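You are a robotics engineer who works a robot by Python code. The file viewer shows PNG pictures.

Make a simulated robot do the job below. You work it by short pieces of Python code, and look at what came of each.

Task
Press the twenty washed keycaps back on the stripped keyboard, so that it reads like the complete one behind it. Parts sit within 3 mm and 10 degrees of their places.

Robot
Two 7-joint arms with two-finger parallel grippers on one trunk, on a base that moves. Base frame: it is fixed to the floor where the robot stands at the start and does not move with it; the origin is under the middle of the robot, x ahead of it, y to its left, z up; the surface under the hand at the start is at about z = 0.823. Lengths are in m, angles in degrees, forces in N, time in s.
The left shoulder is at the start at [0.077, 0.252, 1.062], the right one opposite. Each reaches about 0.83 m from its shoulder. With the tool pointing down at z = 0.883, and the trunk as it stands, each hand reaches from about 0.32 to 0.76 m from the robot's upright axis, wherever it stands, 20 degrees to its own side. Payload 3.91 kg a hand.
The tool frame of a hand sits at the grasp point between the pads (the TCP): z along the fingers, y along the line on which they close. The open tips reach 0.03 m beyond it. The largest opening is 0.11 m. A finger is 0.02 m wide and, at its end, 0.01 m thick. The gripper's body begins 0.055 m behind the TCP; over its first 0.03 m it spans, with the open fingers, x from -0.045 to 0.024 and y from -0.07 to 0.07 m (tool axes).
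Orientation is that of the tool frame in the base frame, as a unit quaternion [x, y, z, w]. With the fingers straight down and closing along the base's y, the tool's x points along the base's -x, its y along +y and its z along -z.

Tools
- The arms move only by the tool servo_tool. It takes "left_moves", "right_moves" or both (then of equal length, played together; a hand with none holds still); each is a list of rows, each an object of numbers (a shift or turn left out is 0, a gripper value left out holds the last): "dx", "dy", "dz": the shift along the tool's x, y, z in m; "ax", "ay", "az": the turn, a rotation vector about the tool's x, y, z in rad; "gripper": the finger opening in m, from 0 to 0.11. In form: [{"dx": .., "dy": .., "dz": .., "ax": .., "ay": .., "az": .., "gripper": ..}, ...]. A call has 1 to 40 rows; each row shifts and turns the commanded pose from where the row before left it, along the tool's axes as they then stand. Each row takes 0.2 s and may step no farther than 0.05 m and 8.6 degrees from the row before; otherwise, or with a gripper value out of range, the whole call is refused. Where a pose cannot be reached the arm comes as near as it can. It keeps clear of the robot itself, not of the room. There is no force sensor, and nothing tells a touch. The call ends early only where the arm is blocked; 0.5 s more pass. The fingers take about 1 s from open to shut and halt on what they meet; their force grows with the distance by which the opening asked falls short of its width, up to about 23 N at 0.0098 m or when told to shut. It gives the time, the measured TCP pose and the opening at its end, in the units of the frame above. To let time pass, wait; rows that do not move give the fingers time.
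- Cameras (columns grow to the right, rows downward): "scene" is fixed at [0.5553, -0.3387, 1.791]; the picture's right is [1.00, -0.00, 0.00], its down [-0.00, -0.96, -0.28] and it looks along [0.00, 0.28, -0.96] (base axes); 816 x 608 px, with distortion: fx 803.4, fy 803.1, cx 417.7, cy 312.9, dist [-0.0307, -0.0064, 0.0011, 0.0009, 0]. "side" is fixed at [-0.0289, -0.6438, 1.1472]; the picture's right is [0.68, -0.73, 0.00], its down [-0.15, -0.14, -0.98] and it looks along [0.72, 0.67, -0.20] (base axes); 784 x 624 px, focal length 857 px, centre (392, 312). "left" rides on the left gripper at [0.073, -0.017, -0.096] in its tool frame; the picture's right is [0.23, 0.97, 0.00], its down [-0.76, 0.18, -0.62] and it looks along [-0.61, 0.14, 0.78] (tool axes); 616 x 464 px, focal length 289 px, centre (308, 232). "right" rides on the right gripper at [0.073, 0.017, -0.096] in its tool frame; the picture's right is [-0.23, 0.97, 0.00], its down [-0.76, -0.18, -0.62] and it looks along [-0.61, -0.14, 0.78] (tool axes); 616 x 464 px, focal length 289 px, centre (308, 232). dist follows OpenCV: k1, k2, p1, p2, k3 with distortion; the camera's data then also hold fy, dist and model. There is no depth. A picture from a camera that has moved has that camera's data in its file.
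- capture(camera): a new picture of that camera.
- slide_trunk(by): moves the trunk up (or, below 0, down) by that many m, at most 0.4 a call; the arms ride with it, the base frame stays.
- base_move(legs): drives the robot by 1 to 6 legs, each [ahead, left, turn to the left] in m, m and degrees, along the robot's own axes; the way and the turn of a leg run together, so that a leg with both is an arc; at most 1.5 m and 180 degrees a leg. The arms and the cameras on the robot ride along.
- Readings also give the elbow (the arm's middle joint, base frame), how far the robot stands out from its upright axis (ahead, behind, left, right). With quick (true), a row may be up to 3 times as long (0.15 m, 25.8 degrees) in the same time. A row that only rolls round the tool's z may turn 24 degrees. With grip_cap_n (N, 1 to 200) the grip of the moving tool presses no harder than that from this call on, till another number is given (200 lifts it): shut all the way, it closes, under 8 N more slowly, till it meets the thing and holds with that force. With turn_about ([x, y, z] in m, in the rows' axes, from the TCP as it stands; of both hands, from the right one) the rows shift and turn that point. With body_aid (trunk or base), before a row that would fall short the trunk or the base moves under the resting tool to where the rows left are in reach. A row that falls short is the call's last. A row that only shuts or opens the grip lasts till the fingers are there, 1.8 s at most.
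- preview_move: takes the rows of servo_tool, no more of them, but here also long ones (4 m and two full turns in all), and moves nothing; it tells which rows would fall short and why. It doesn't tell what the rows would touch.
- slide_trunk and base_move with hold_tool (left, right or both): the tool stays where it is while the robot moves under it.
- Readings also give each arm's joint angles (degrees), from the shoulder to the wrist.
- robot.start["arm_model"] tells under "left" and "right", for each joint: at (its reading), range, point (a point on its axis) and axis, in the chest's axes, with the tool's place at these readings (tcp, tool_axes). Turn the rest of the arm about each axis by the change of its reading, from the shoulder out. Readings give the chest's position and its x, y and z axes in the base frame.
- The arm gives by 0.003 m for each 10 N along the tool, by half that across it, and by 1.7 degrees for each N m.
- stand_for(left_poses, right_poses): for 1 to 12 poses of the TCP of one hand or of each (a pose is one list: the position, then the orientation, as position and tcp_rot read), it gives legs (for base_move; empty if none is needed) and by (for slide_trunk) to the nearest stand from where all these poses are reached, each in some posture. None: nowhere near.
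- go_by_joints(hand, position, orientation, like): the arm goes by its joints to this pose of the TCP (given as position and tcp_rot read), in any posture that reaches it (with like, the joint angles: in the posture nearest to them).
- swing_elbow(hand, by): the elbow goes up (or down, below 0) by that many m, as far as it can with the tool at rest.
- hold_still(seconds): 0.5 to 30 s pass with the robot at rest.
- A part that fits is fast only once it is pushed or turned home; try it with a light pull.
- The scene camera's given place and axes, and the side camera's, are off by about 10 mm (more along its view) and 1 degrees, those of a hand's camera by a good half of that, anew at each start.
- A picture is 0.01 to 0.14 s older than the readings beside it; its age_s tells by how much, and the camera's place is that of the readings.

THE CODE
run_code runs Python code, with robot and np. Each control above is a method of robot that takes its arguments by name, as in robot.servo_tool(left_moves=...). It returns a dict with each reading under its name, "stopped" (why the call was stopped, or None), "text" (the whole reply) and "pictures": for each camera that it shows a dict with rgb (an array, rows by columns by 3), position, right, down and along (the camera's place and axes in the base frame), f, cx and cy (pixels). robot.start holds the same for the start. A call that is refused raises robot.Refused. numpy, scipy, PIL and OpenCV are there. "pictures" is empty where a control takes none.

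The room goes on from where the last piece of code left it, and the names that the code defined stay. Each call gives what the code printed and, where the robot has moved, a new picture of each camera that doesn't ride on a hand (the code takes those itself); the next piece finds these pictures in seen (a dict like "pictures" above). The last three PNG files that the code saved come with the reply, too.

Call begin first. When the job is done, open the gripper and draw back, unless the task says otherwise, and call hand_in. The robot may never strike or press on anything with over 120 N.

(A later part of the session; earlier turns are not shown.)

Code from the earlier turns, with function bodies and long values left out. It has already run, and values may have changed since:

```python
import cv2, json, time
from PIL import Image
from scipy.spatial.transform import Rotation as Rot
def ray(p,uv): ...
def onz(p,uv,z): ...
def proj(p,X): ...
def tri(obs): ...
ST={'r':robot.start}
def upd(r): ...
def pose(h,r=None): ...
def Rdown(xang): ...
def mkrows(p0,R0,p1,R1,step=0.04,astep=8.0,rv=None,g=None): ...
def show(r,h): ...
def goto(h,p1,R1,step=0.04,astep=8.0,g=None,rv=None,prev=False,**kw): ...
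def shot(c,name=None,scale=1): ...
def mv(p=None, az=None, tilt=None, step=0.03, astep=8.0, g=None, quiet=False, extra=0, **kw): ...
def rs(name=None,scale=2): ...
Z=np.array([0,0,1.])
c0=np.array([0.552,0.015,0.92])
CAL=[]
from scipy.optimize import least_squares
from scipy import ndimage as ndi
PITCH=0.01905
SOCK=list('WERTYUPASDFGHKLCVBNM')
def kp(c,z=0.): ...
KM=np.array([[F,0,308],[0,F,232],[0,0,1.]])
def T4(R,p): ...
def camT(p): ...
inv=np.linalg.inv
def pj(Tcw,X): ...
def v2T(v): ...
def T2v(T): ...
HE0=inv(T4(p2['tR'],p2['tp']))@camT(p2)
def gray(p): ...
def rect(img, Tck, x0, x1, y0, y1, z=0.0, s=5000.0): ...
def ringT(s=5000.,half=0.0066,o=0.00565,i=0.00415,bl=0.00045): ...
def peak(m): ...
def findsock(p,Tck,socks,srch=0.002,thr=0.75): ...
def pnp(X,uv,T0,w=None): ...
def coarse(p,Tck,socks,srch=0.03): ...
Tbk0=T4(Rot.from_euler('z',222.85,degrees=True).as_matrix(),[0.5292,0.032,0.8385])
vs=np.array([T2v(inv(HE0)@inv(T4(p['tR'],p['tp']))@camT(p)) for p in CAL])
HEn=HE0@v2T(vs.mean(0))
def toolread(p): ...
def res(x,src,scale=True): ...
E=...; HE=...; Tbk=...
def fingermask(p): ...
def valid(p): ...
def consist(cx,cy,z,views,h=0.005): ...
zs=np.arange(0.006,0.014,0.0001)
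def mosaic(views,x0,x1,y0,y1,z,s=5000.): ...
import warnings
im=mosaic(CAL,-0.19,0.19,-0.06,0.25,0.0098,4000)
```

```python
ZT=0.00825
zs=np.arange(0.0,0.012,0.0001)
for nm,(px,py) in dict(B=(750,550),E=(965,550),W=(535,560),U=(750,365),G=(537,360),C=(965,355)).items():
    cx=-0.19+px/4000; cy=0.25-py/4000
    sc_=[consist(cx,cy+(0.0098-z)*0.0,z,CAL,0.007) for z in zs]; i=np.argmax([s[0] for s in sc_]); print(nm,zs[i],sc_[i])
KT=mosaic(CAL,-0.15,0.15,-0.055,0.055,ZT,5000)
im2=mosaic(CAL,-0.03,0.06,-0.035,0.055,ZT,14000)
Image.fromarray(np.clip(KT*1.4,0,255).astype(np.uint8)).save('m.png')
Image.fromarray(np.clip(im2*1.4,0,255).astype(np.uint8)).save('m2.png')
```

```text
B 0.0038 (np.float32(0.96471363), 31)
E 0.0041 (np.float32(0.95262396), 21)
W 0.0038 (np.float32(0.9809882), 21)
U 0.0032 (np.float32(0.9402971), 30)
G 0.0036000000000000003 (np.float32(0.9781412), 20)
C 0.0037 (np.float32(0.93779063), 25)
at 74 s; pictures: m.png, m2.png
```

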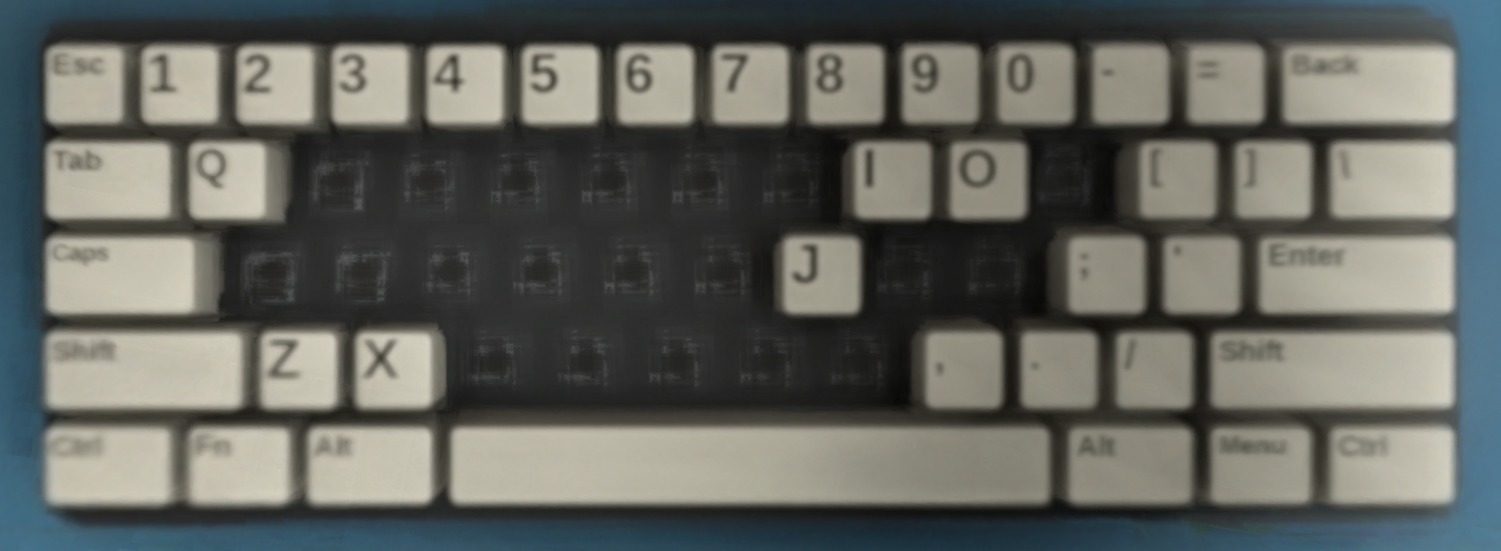

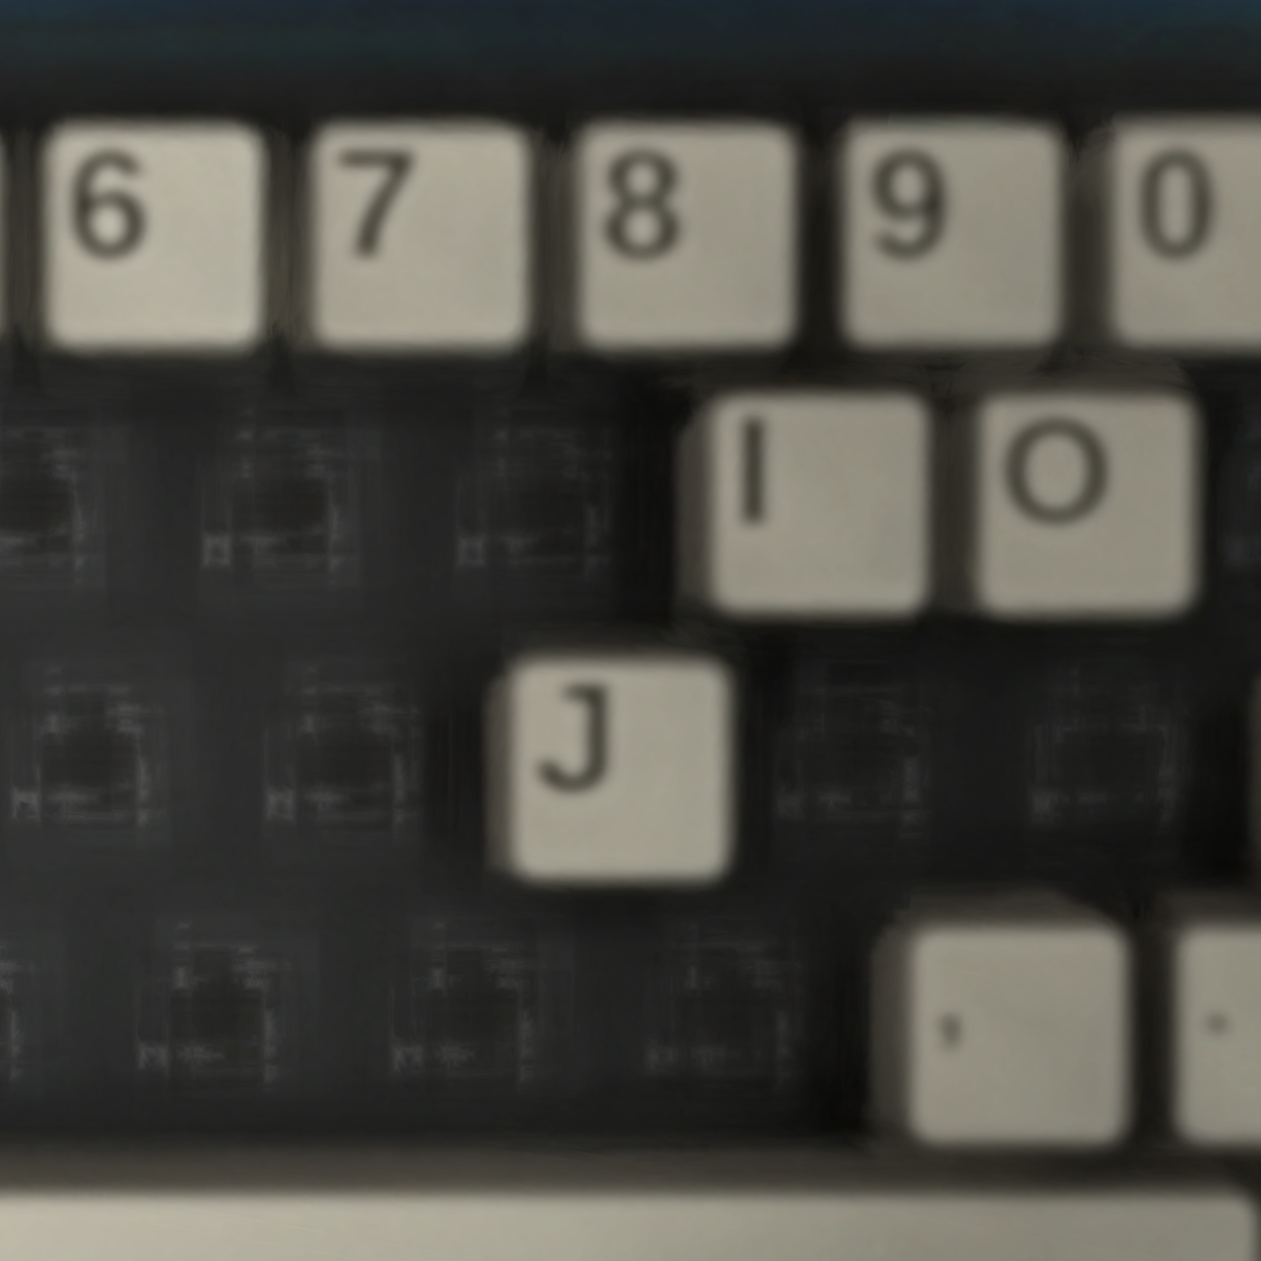

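```python
AZ0=np.degrees(np.arctan2(Tbk[1,0],Tbk[0,0]))%360
Tbk=T4(Rot.from_euler('z',AZ0,degrees=True).as_matrix(),Tbk[:3,3]); U=Tbk[:3,0]; V=Tbk[:3,1]
def B(x,y=None,z=None):
    X=np.array([x,y,z]) if y is not None else np.array(x); return Tbk[:3,:3]@X+Tbk[:3,3]
def Kf(X): return Tbk[:3,:3].T@(np.array(X)-Tbk[:3,3])
print(AZ0)
mv(B(0,0.09,0.11),AZ0-90)
mv(B(0,0.085,0.075),AZ0-90,tilt=U*35,astep=6)
p=rs('a',2)
mv(B(0,0.075,0.05),AZ0-90,tilt=U*35,step=0.015)
p=rs('a',2)
Image.fromarray(np.clip(p['rgb'][100:300,150:450]*1.5,0,255).astype(np.uint8)).resize((1500,1000),Image.BICUBIC).save('b.png')
```

```text
223.06303429657478
cmd [ 0.5902 -0.0339  0.947 ] az 133.1 err mm [1.2 0.6 0.1] deg [ 0.06 -0.15  0.42] open 0.11 j7 -69.3 elb [0.4299, -0.2917, 1.0683] stop None
cmd [ 0.5868 -0.0302  0.912 ] az 133.1 err mm [-0.6 -0.2  0.2] deg [ 0.01 -0.38  0.19] open 0.11 j7 -52.9 elb [0.468, -0.2547, 1.0527] stop None
cmd [ 0.58   -0.0229  0.887 ] az 133.1 err mm [ 0.7  0.2 -1. ] deg [ 0.23 -0.35  0.34] open 0.11 j7 -49.4 elb [0.4722, -0.25, 1.0465] stop None
at 80 s; pictures: scene, side, a.png, b.png
```

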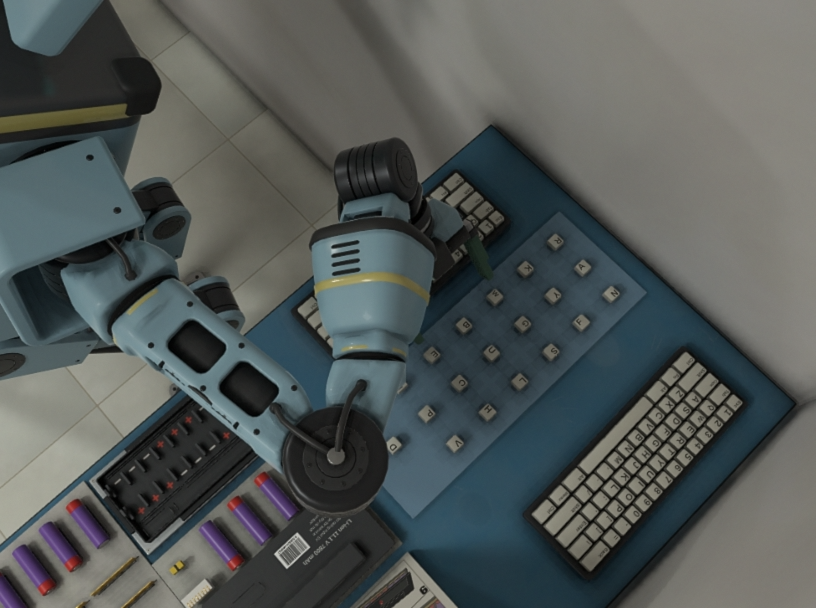

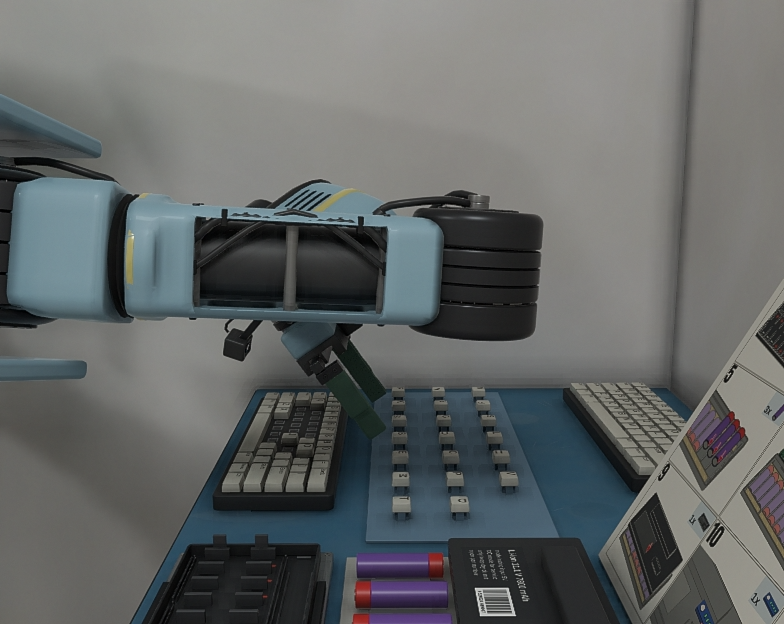

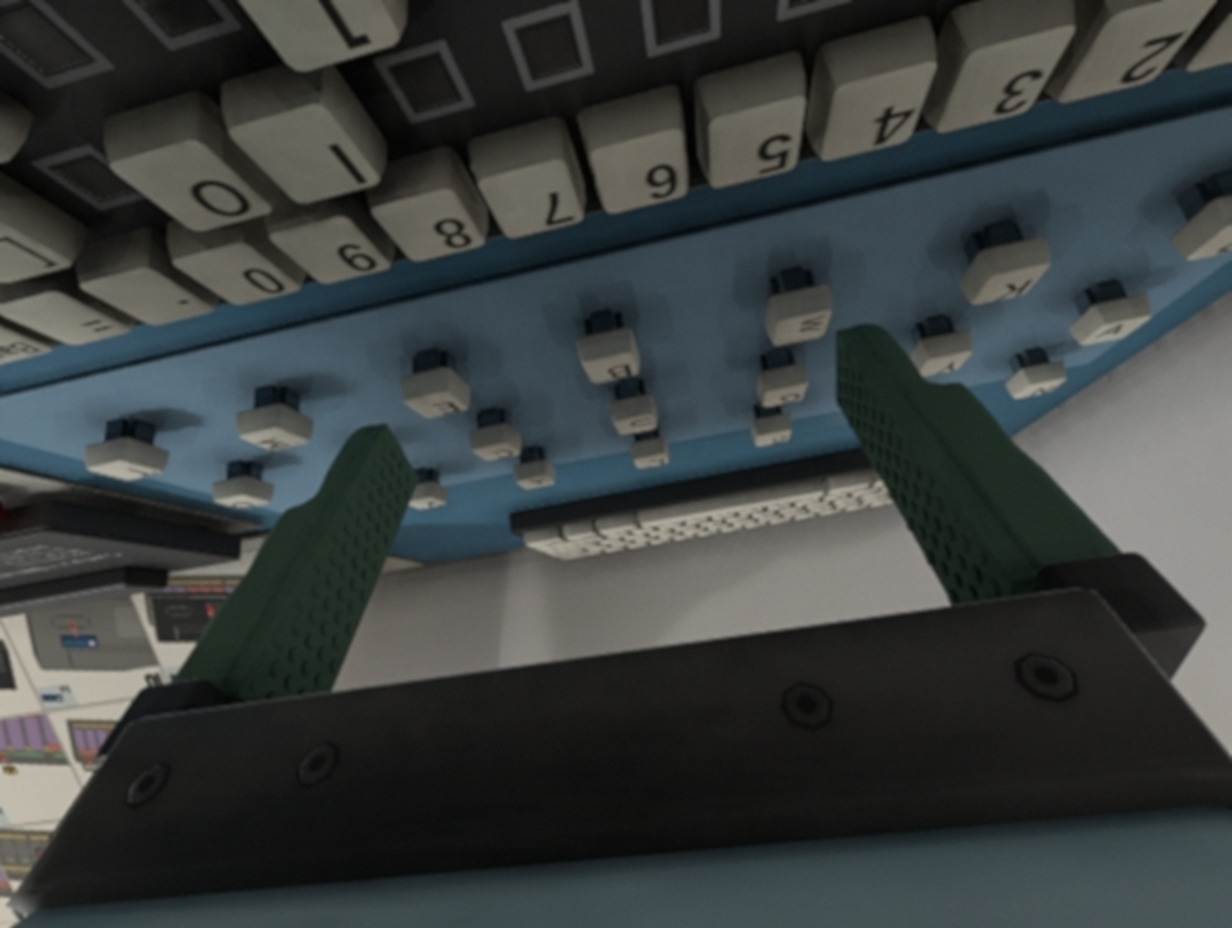

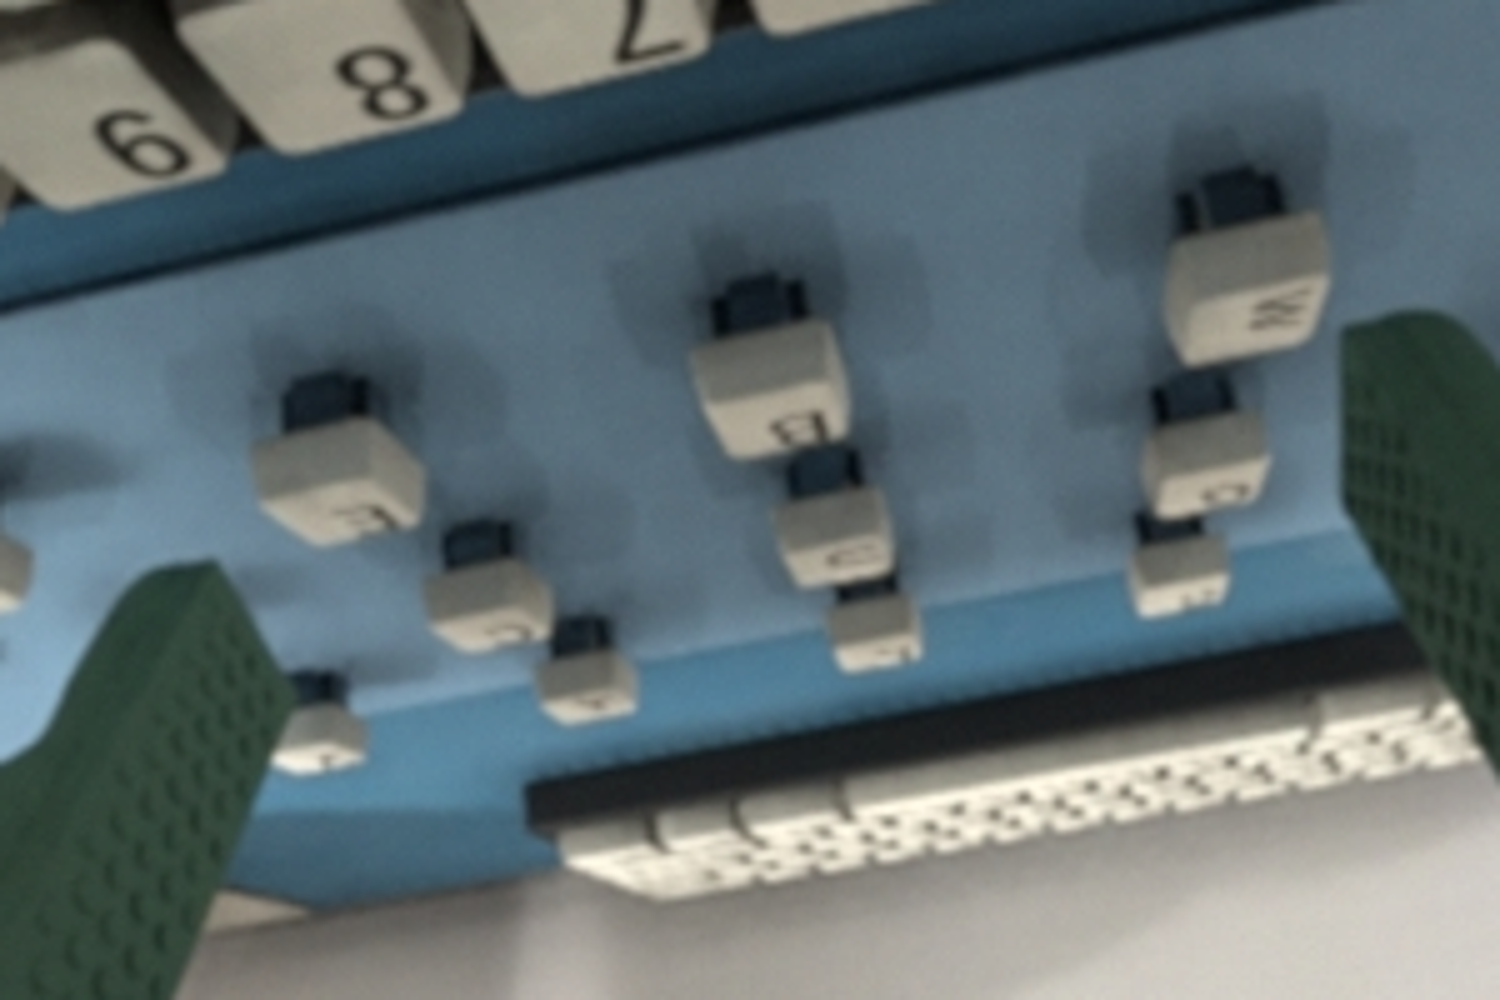

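```python
mv(B(0,0.075,0.085),AZ0-90,tilt=U*35,quiet=True)
mv(B(0,0.06,0.09),AZ0-90,astep=6)
FING=[]
for g in (0.11,0.07,0.04,0.026,0.016,0.0):
    mv(g=g,extra=2); FING.append(rs())
def toolpj(X): return pj(inv(HE),X)
tiles=[]
for p in FING:
    s=4; x0,y0,w,h=(170,110,300,170) if p['open']>0.06 else (240,130,150,85)
    s=2 if p['open']>0.06 else 4
    im=cv2.resize(np.clip(p['rgb'][y0:y0+h,x0:x0+w]*1.6,0,255).astype(np.uint8),None,fx=s,fy=s,interpolation=cv2.INTER_CUBIC)
    for sy in(-1,1):
        for X in ([0.01,sy*p['open']/2,0.03],[-0.01,sy*p['open']/2,0.03],[0.01,sy*(p['open']/2+0.01),0.03]):
            uv=(toolpj(X)[0]-[x0,y0]+0.5)*s-0.5; cv2.circle(im,tuple(int(round(a)) for a in uv),2,(255,0,0),-1)
    tiles.append(im)
Image.fromarray(np.vstack([np.hstack(tiles[i:i+2]) for i in (0,2,4)])).save('m.png')
```

```text
cmd [ 0.5698 -0.0119  0.927 ] az 133.1 err mm [ 0.4 -1.3 -1.1] deg [ 0.06 -0.15  0.16] open 0.11 j7 -63.6 elb [0.4357, -0.2882, 1.0723] stop None
cmd [ 0.5698 -0.0119  0.927 ] az 133.1 err mm [ 0.3 -1.3 -1.2] deg [ 0.06 -0.15  0.16] open 0.11 j7 -63.6 elb [0.4357, -0.2882, 1.0723] stop None
cmd [ 0.5698 -0.0119  0.927 ] az 133.1 err mm [ 0.3 -1.3 -1.2] deg [ 0.06 -0.15  0.16] open 0.0701 j7 -63.6 elb [0.4357, -0.2882, 1.0723] stop None
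cmd [ 0.5698 -0.0119  0.927 ] az 133.1 err mm [ 0.3 -1.3 -1.2] deg [ 0.06 -0.15  0.16] open 0.0399 j7 -63.6 elb [0.4357, -0.2882, 1.0723] stop None
cmd [ 0.5698 -0.0119  0.927 ] az 133.1 err mm [ 0.3 -1.3 -1.2] deg [ 0.06 -0.15  0.16] open 0.0258 j7 -63.6 elb [0.4357, -0.2882, 1.0723] stop None
cmd [ 0.5698 -0.0119  0.927 ] az 133.1 err mm [ 0.3 -1.3 -1.2] deg [ 0.06 -0.15  0.16] open 0.0161 j7 -63.6 elb [0.4357, -0.2882, 1.0723] stop None
cmd [ 0.5698 -0.0119  0.927 ] az 133.1 err mm [ 0.3 -1.3 -1.2] deg [ 0.06 -0.15  0.16] open 0.0 j7 -63.6 elb [0.4357, -0.2882, 1.0723] stop None
at 89 s; pictures: scene, side, m.png
```

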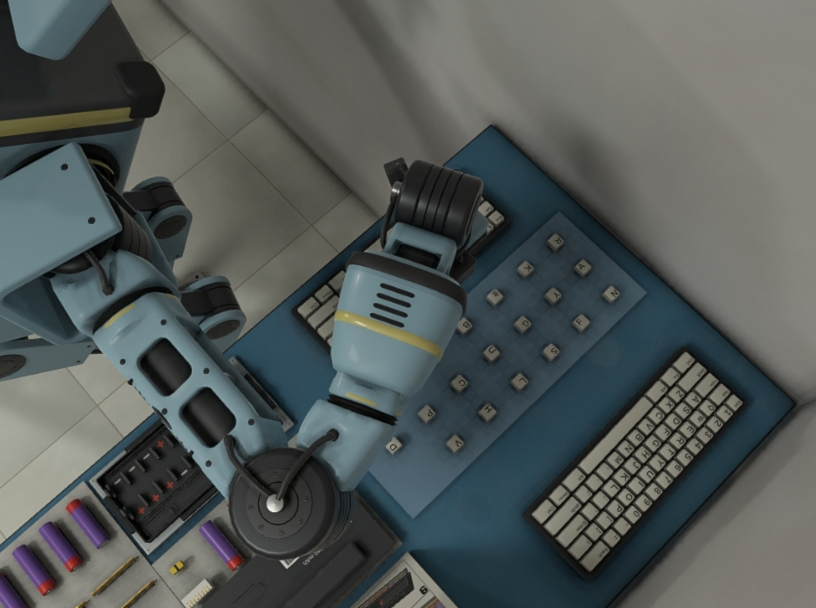

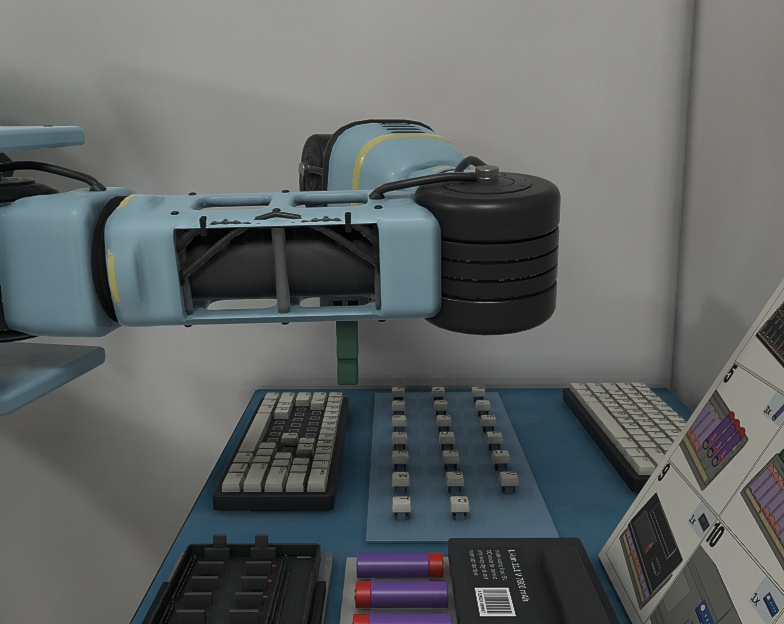

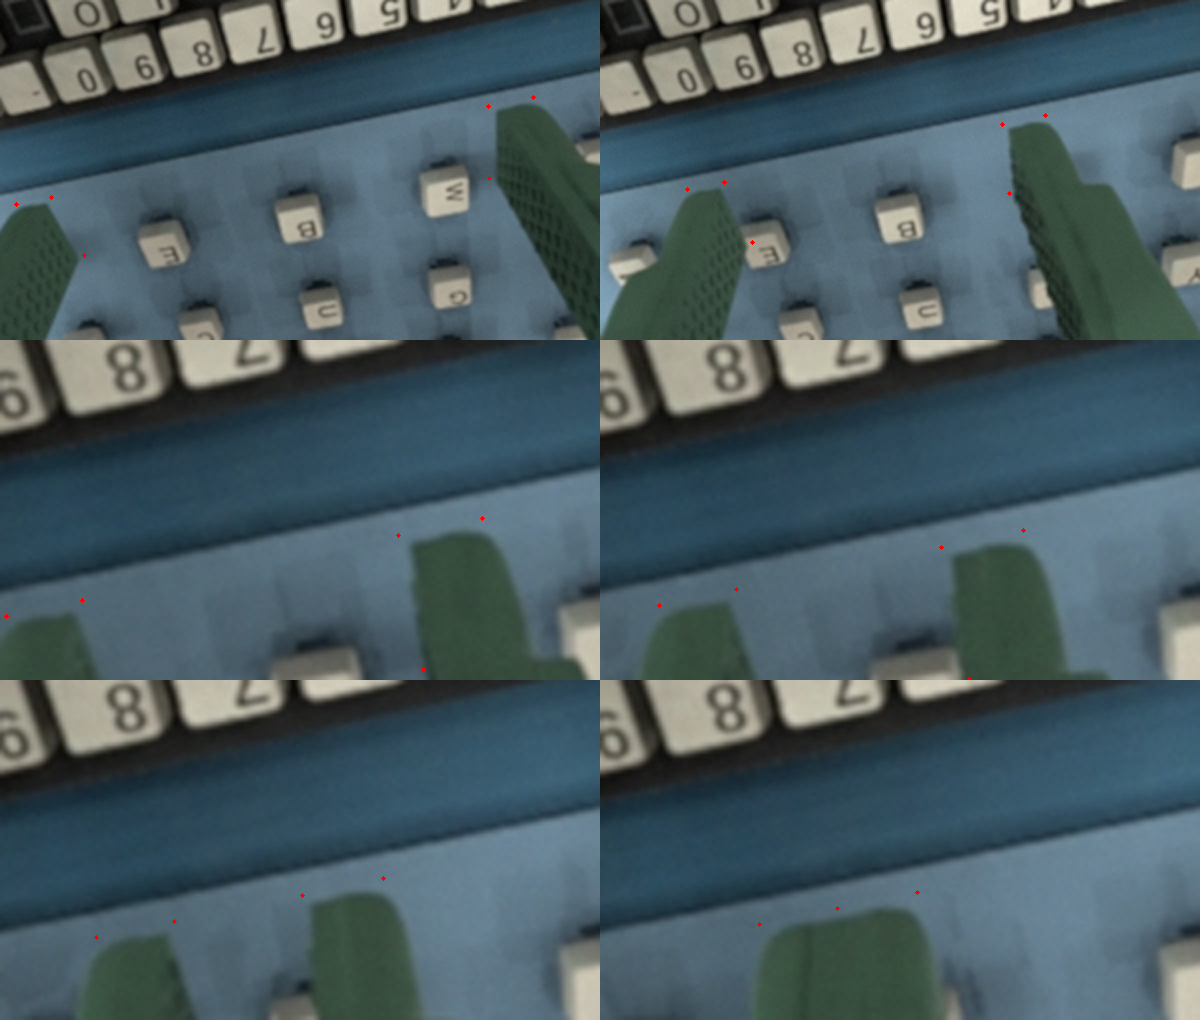

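```python
def t2(u,v): return ((u+0.5)/2-0.5+170,(v+0.5)/2-0.5+110)
def t4(u,v): return ((u+0.5)/4-0.5+240,(v+0.5)/4-0.5+130)
obs=[(0.11,-1,t2(47,205)),(0.11,1,t2(497,111)),(0.07,-1,t2(120,189)),(0.07,1,t2(409,129)),(0.04,-1,t4(73,274)),(0.04,1,t4(411,204)),(0.026,-1,t4(129,262)),(0.026,1,t4(352,214)),(0.016,-1,t4(167,255)),(0.016,1,t4(311,225))]
f=lambda x:np.concatenate([toolpj([x[0],x[1]+s*(o/2+x[3]),x[2]])[0]-uv for o,s,uv in obs])
r=least_squares(f,[0.01,0,0.03,0],x_scale=1e-3); print(r.x*1000,f(r.x).round(2))
obs2=[(0.11,-1,t2(78,257)),(0.11,1,t2(497,183)),(0.07,-1,t2(146,245))]
x1=r.x
f=lambda x:np.concatenate([toolpj([x[0],x1[1]+s*(o/2+x1[3]),x[1]])[0]-uv for o,s,uv in obs2])
r=least_squares(f,[-0.01,0.03],x_scale=1e-3); print(r.x*1000,f(r.x).round(2))
ims=[]
for p,(x0,y0) in ((FING[0],(165,200)),(FING[0],(400,150)),(FING[1],(200,190)),(FING[1],(355,155))):
    ims.append(cv2.resize(np.clip(p['rgb'][y0:y0+75,x0:x0+70]*2.0,0,255).astype(np.uint8),None,fx=10,fy=10,interpolation=cv2.INTER_CUBIC))
Image.fromarray(np.vstack([np.hstack(ims[:2]),np.hstack(ims[2:])])).save('m.png')
pl=shot('left'); 
Image.fromarray(np.hstack([cv2.resize(np.clip(pl['rgb'][y0:y0+110,x0:x0+90]*2.0,0,255).astype(np.uint8),None,fx=8,fy=8,interpolation=cv2.INTER_CUBIC) for x0,y0 in((115,140),(385,185))])).save('m2.png')
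```

```text
[ 9.6366  0.2018 27.6478  0.9798] [-0.44 -0.79 -0.15  0.06 -0.12 -0.33 -0.06  0.06  0.28 -0.05  0.    0.2  -0.14  0.17  0.22  0.68  0.18 -0.09  0.22  0.03]
[-9.2263 27.5578] [-0.04  1.09 -0.34 -1.51  0.38  0.57]
at 89 s; pictures: m.png, m2.png
```

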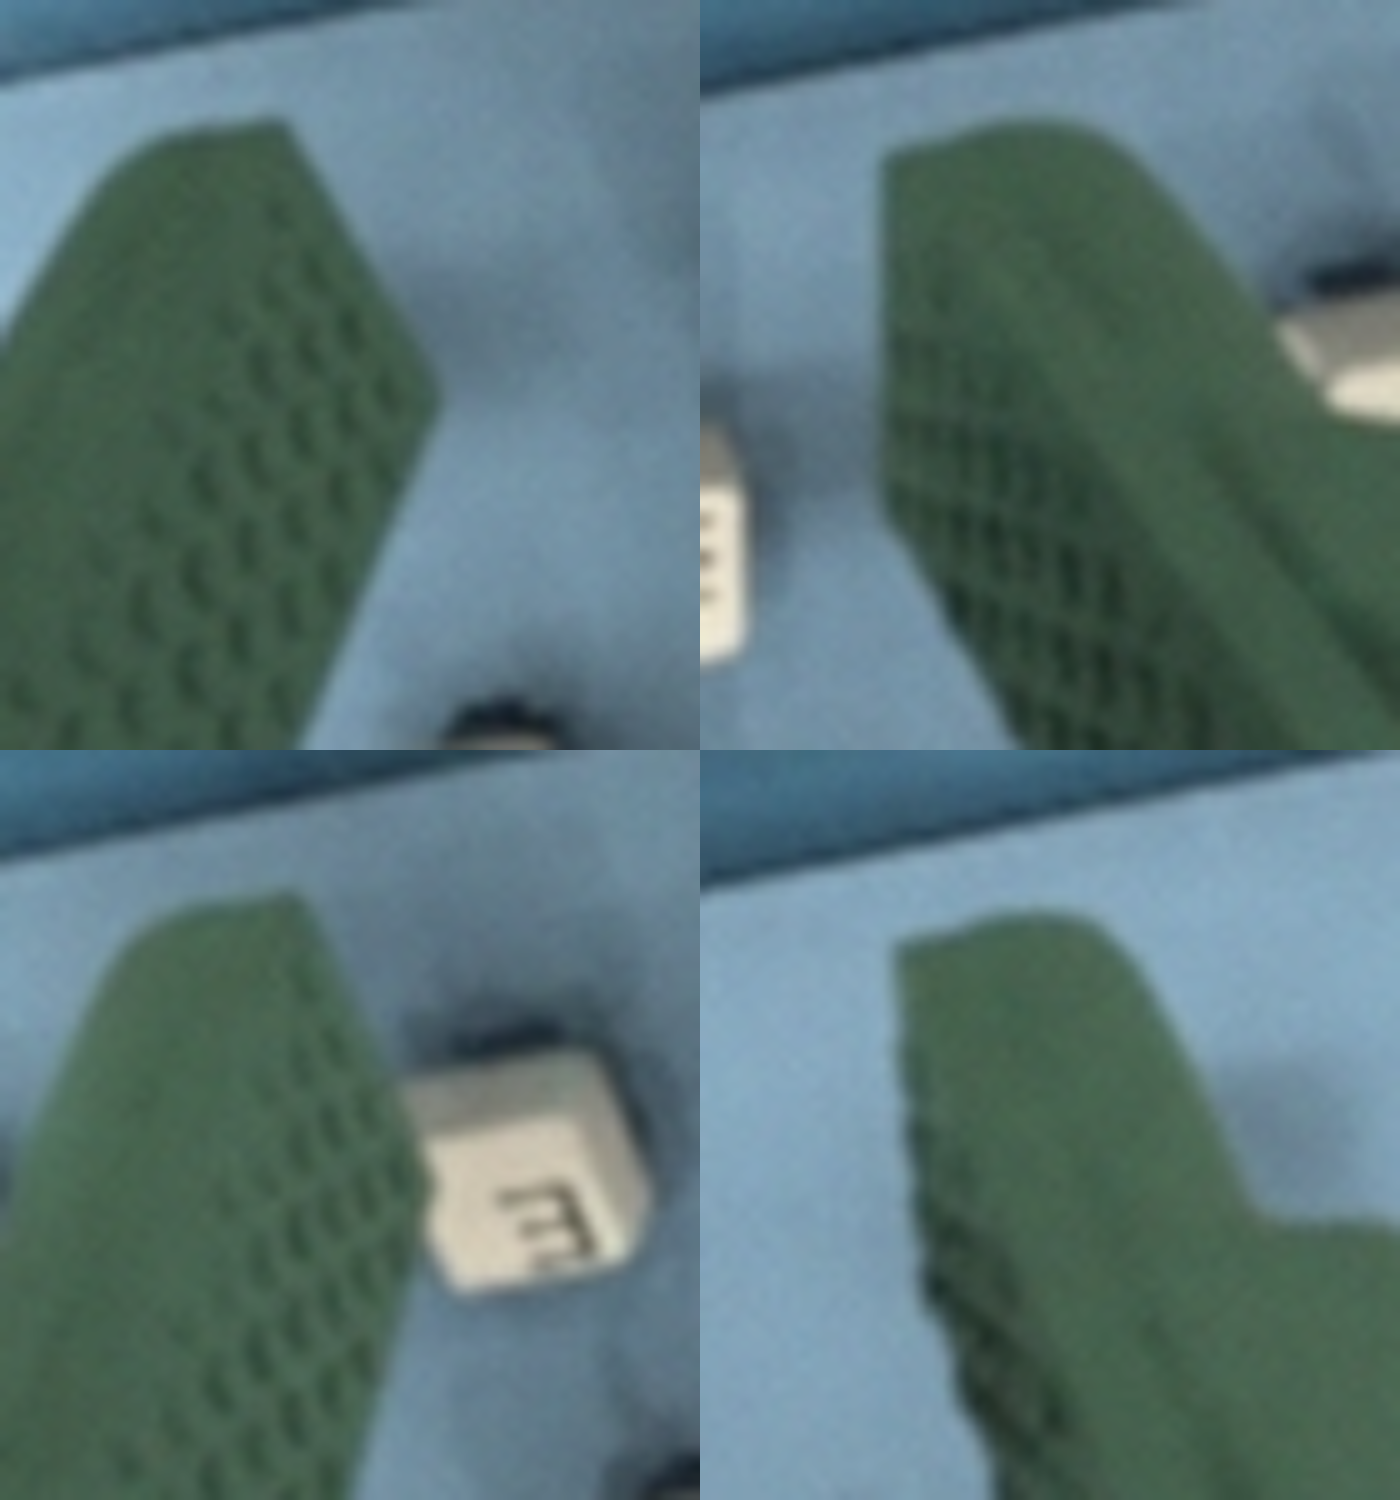

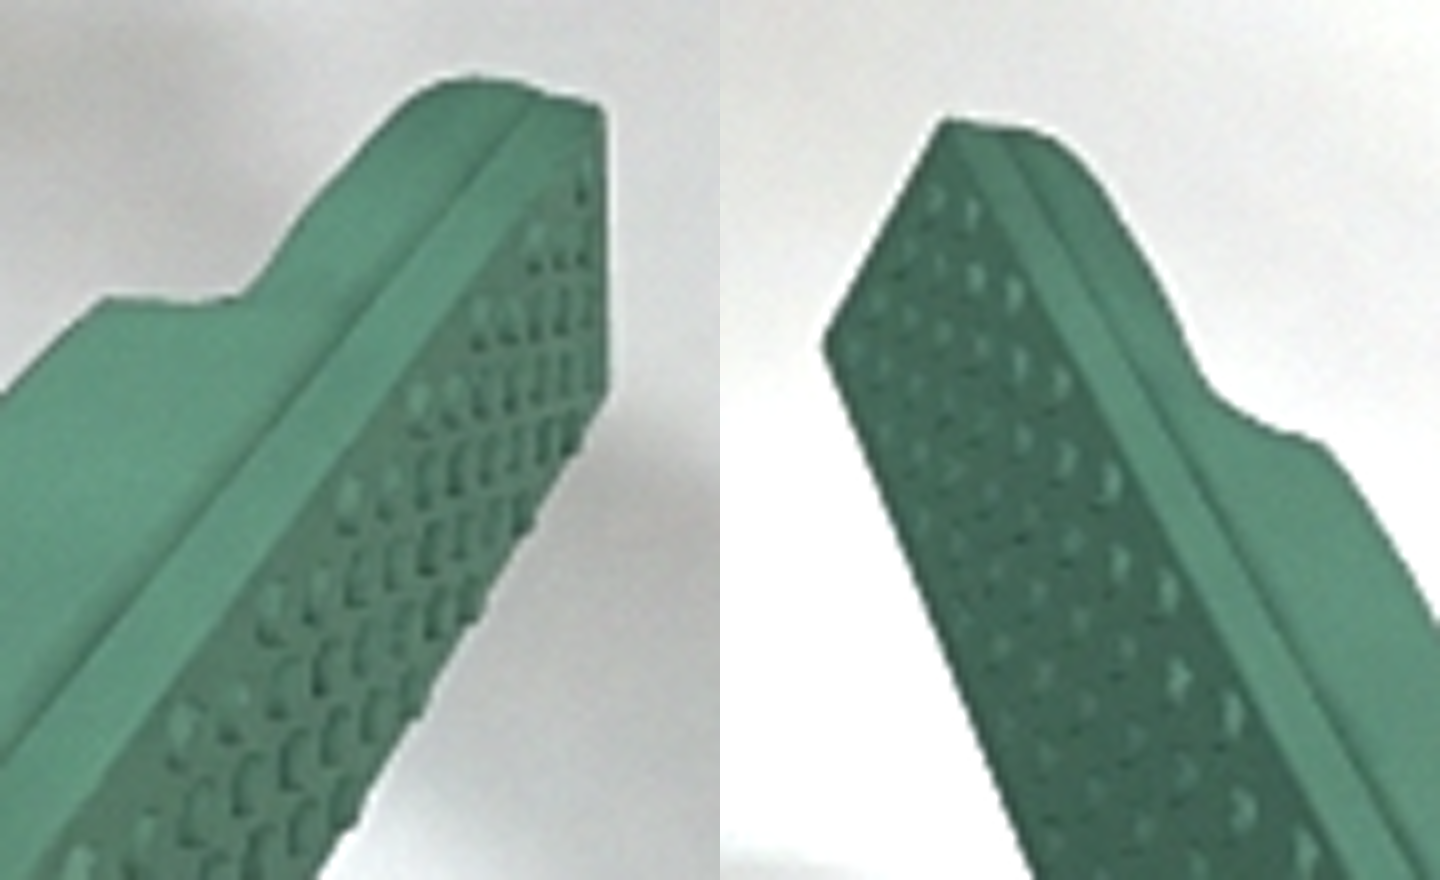

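```python
def backK(Tck,uv,z):
    Tk=inv(Tck); uv=np.atleast_2d(np.array(uv,float)); d=np.c_[(uv-KM[:2,2])/KM[0,0],np.ones(len(uv))]@Tk[:3,:3].T
    return Tk[:3,3]+d*((z-Tk[2,3])/d[:,2])[:,None]
ims=[]
for i in (15,17,37):
    p=CAL[i]
    a=rect(p['rgb'],p['Tck'],-0.35,-0.15,-0.9,-0.2,-0.837,1500)
    for x in (-0.3,-0.25,-0.2): cv2.line(a,(int((x+0.35)*1500),0),(int((x+0.35)*1500),40),(255,0,0),1)
    ims.append(a)
    g=a.astype(float).mean(2)
    for r0 in (200,500,800):
        pr_=ndi.gaussian_filter1d(g[r0:r0+100].mean(0),2); print(i,r0,-0.35+np.argmin(pr_[20:-20])/1500+20/1500,end=' | ')
    print()
p=CAL[37]
a=rect(p['rgb'],p['Tck'],-0.35,-0.15,-0.2,0.5,-0.014,1500)
for x in (-0.3,-0.25,-0.2): cv2.line(a,(int((x+0.35)*1500),0),(int((x+0.35)*1500),1050),(255,0,0),1)
ims.append(a)
Image.fromarray(np.hstack(ims)).save('m.png')
```

```text
15 200 -0.1633333333333333 | 15 500 -0.24266666666666667 | 15 800 -0.24599999999999997 | 
17 200 -0.1633333333333333 | 17 500 -0.24199999999999997 | 17 800 -0.24533333333333332 | 
37 200 -0.24333333333333332 | 37 500 -0.24266666666666667 | 37 800 -0.24533333333333332 |
at 89 s; pictures: m.png
```

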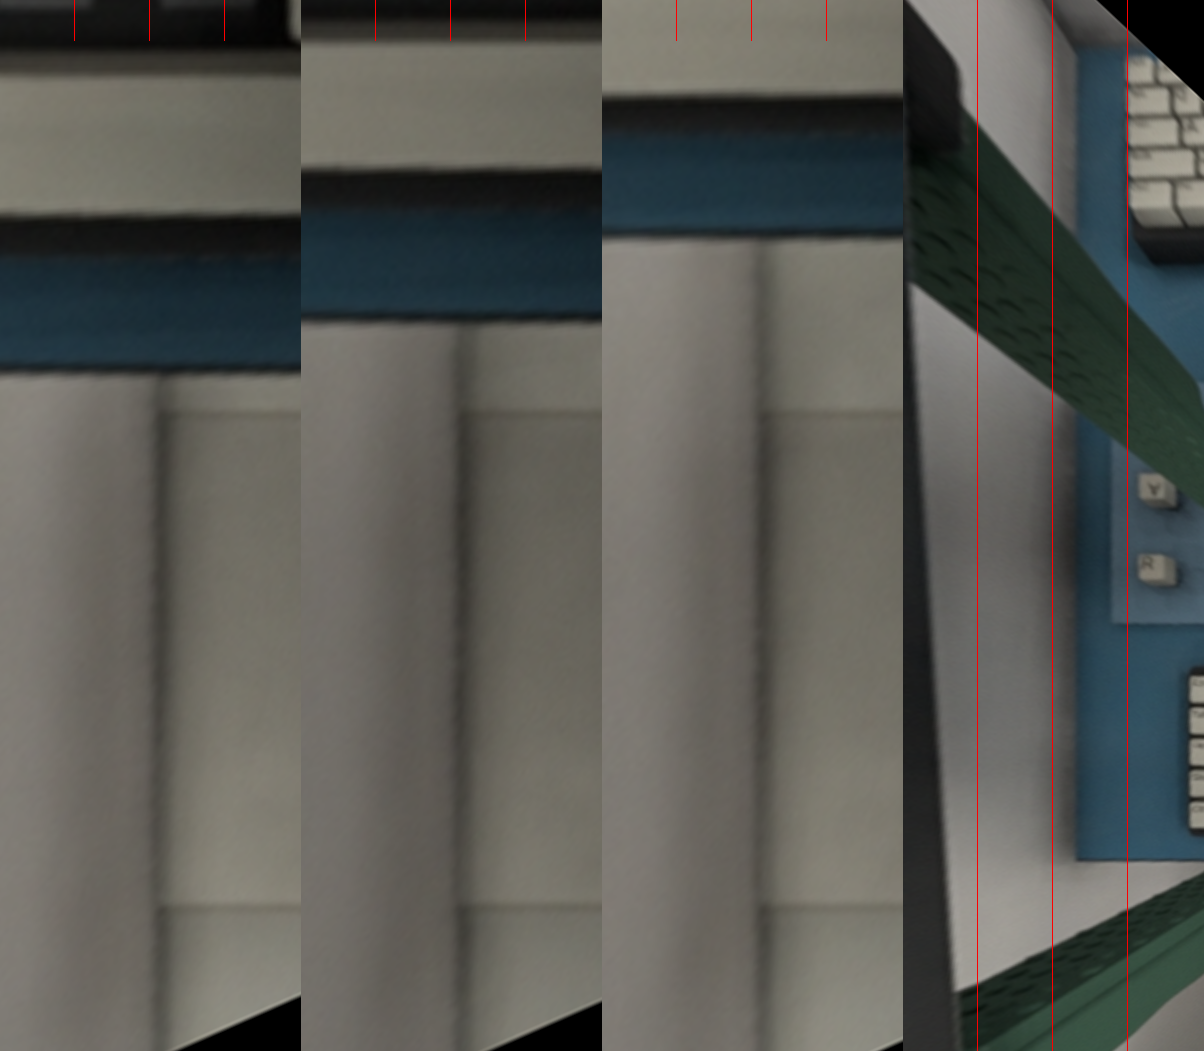

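```python
mv(g=0.11,quiet=True)
SUR=[]
plan=[(AZ0-90,[(0.0,0.09),(-0.09,0.09),(-0.09,0.15),(0.0,0.16),(0.1,0.16),(0.1,0.09)]),
      (AZ0-180,[(0.14,0.09),(0.14,0.17),(0.06,0.15),(-0.03,0.12),(-0.03,0.18)]),
      (AZ0-270,[(-0.08,0.19),(-0.09,0.13),(0.0,0.12),(0.0,0.19),(0.1,0.19),(0.1,0.12)]),
      (AZ0-10,[(0.06,0.12),(0.06,0.18),(-0.04,0.16),(-0.12,0.16),(-0.12,0.09)])]
for az,pts in plan:
    if az>200: mv(B(0.04,0.12,0.09),az,quiet=True)
    for x,y in pts:
        mv(B(x,y,0.07),az); SUR.append(rs())
Image.fromarray(np.vstack([np.hstack([SUR[i]['rgb'] for i in (2,7)]),np.hstack([SUR[i]['rgb'] for i in (12,20)])])).save('m.png')
```

```text
cmd [ 0.5902 -0.0339  0.907 ] az 133.1 err mm [ 1.5  0.5 -0.6] deg [ 0.11 -0.05  0.16] open 0.1097 j7 -70.0 elb [0.4255, -0.2955, 1.0689] stop None
cmd [0.656  0.0276 0.907 ] az 133.1 err mm [-1.  -1.7  4.2] deg [ 0.06 -0.15  0.16] open 0.1097 j7 -70.8 elb [0.4857, -0.2322, 1.0732] stop None
cmd [ 0.697  -0.0162  0.907 ] az 133.1 err mm [-0.9 -1.   1. ] deg [ 0.16 -0.2   0.16] open 0.1097 j7 -81.8 elb [0.4831, -0.2344, 1.0637] stop None
cmd [ 0.638 -0.085  0.907] az 133.1 err mm [ 0.6 -0.9 -0.4] deg [ 0.18 -0.45  0.27] open 0.1097 j7 -83.3 elb [0.4158, -0.2986, 1.0655] stop None
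cmd [ 0.565  -0.1533  0.907 ] az 133.1 err mm [-0.7  1.2 -0.5] deg [ 0.12 -0.3   0.27] open 0.1097 j7 -87.7 elb [0.3289, -0.3488, 1.0645] stop None
cmd [ 0.5172 -0.1021  0.907 ] az 133.1 err mm [ 2.8 -1.  -0.2] deg [ 0.01 -0.26  0.27] open 0.1097 j7 -74.8 elb [0.3321, -0.3481, 1.0656] stop None
cmd [ 0.488  -0.1294  0.907 ] az 43.1 err mm [ 2.5 -0.2 -1.3] deg [ 0.02 -0.36 -0.14] open 0.1097 j7 11.3 elb [0.284, -0.3632, 1.0713] stop None
cmd [ 0.5426 -0.1879  0.907 ] az 43.1 err mm [ 3.8 -0.9 -2.4] deg [ 0.13 -0.32  0.11] open 0.1097 j7 -4.0 elb [0.2902, -0.3604, 1.0664] stop None
cmd [ 0.5874 -0.1187  0.907 ] az 43.1 err mm [ 1.8 -0.5 -0.8] deg [-0.06 -0.15  0.11] open 0.1097 j7 6.4 elb [0.3683, -0.3311, 1.0659] stop None
cmd [ 0.6326 -0.0353  0.907 ] az 43.1 err mm [ 0.9  1.  -1.8] deg [-0.06 -0.15  0.11] open 0.1097 j7 14.9 elb [0.444, -0.2784, 1.0633] stop None
cmd [ 0.6736 -0.0791  0.907 ] az 43.1 err mm [ 0.9 -0.4 -0.6] deg [ 0.15 -0.06  0.22] open 0.1097 j7 3.6 elb [0.4439, -0.2811, 1.0655] stop None
cmd [ 0.717  -0.0523  0.907 ] az -46.9 err mm [0.3 1.2 0.3] deg [-0.2  -0.16  0.27] open 0.1097 j7 91.1 elb [0.4768, -0.2466, 1.0649] stop None
cmd [ 0.6833 -0.0016  0.907 ] az -46.9 err mm [ 0.2  0.9 -0.4] deg [-0.14 -0.32  0.27] open 0.1097 j7 101.9 elb [0.483, -0.2364, 1.0614] stop None
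cmd [ 0.6107 -0.0558  0.907 ] az -46.9 err mm [ 2.  -0.9 -0.6] deg [-0.08 -0.47  0.37] open 0.1097 j7 104.1 elb [0.4232, -0.2966, 1.0689] stop None
cmd [ 0.6585 -0.1069  0.907 ] az -46.9 err mm [ 0.9 -0.5  1.5] deg [-0.05 -0.11  0.42] open 0.1097 j7 91.2 elb [0.4213, -0.3009, 1.0678] stop None
cmd [ 0.5855 -0.1752  0.907 ] az -46.9 err mm [ 1.2  1.1 -0.3] deg [-0.08 -0.47  0.42] open 0.1097 j7 86.8 elb [0.3349, -0.3457, 1.0665] stop None
cmd [ 0.5377 -0.1241  0.907 ] az -46.9 err mm [ 1.  -0.2 -1.1] deg [-0.03 -0.36  0.42] open 0.1097 j7 99.4 elb [0.3273, -0.3514, 1.0697] stop None
cmd [ 0.5669 -0.0967  0.907 ] az 213.1 err mm [ 0.5  0.  -1.5] deg [ 0.18 -0.19  0.29] open 0.1097 j7 -158.0 elb [0.3685, -0.3331, 1.073] stop None
cmd [ 0.6079 -0.1406  0.907 ] az 213.1 err mm [-1.5 -0.9  0.4] deg [ 0.28 -0.15  0.29] open 0.1097 j7 -169.3 elb [0.3664, -0.3367, 1.0741] stop None
cmd [ 0.6673 -0.0577  0.907 ] az 213.1 err mm [1.9 0.5 0.3] deg [ 0.14 -0.08  0.18] open 0.1097 j7 -162.9 elb [0.4544, -0.2701, 1.0502] stop None
cmd [ 0.7257 -0.0031  0.907 ] az 213.1 err mm [ 3.3 -0.6  1.6] deg [ 0.14 -0.08  0.18] open 0.1097 j7 -165.4 elb [0.5014, -0.2048, 1.0399] stop None
cmd [0.6779 0.0481 0.907 ] az 213.1 err mm [ 2.7  1.2 -0.3] deg [ 0.18 -0.19  0.18] open 0.1097 j7 -152.2 elb [0.5066, -0.2031, 1.0389] stop None
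at 124 s; pictures: scene, side, m.png
```

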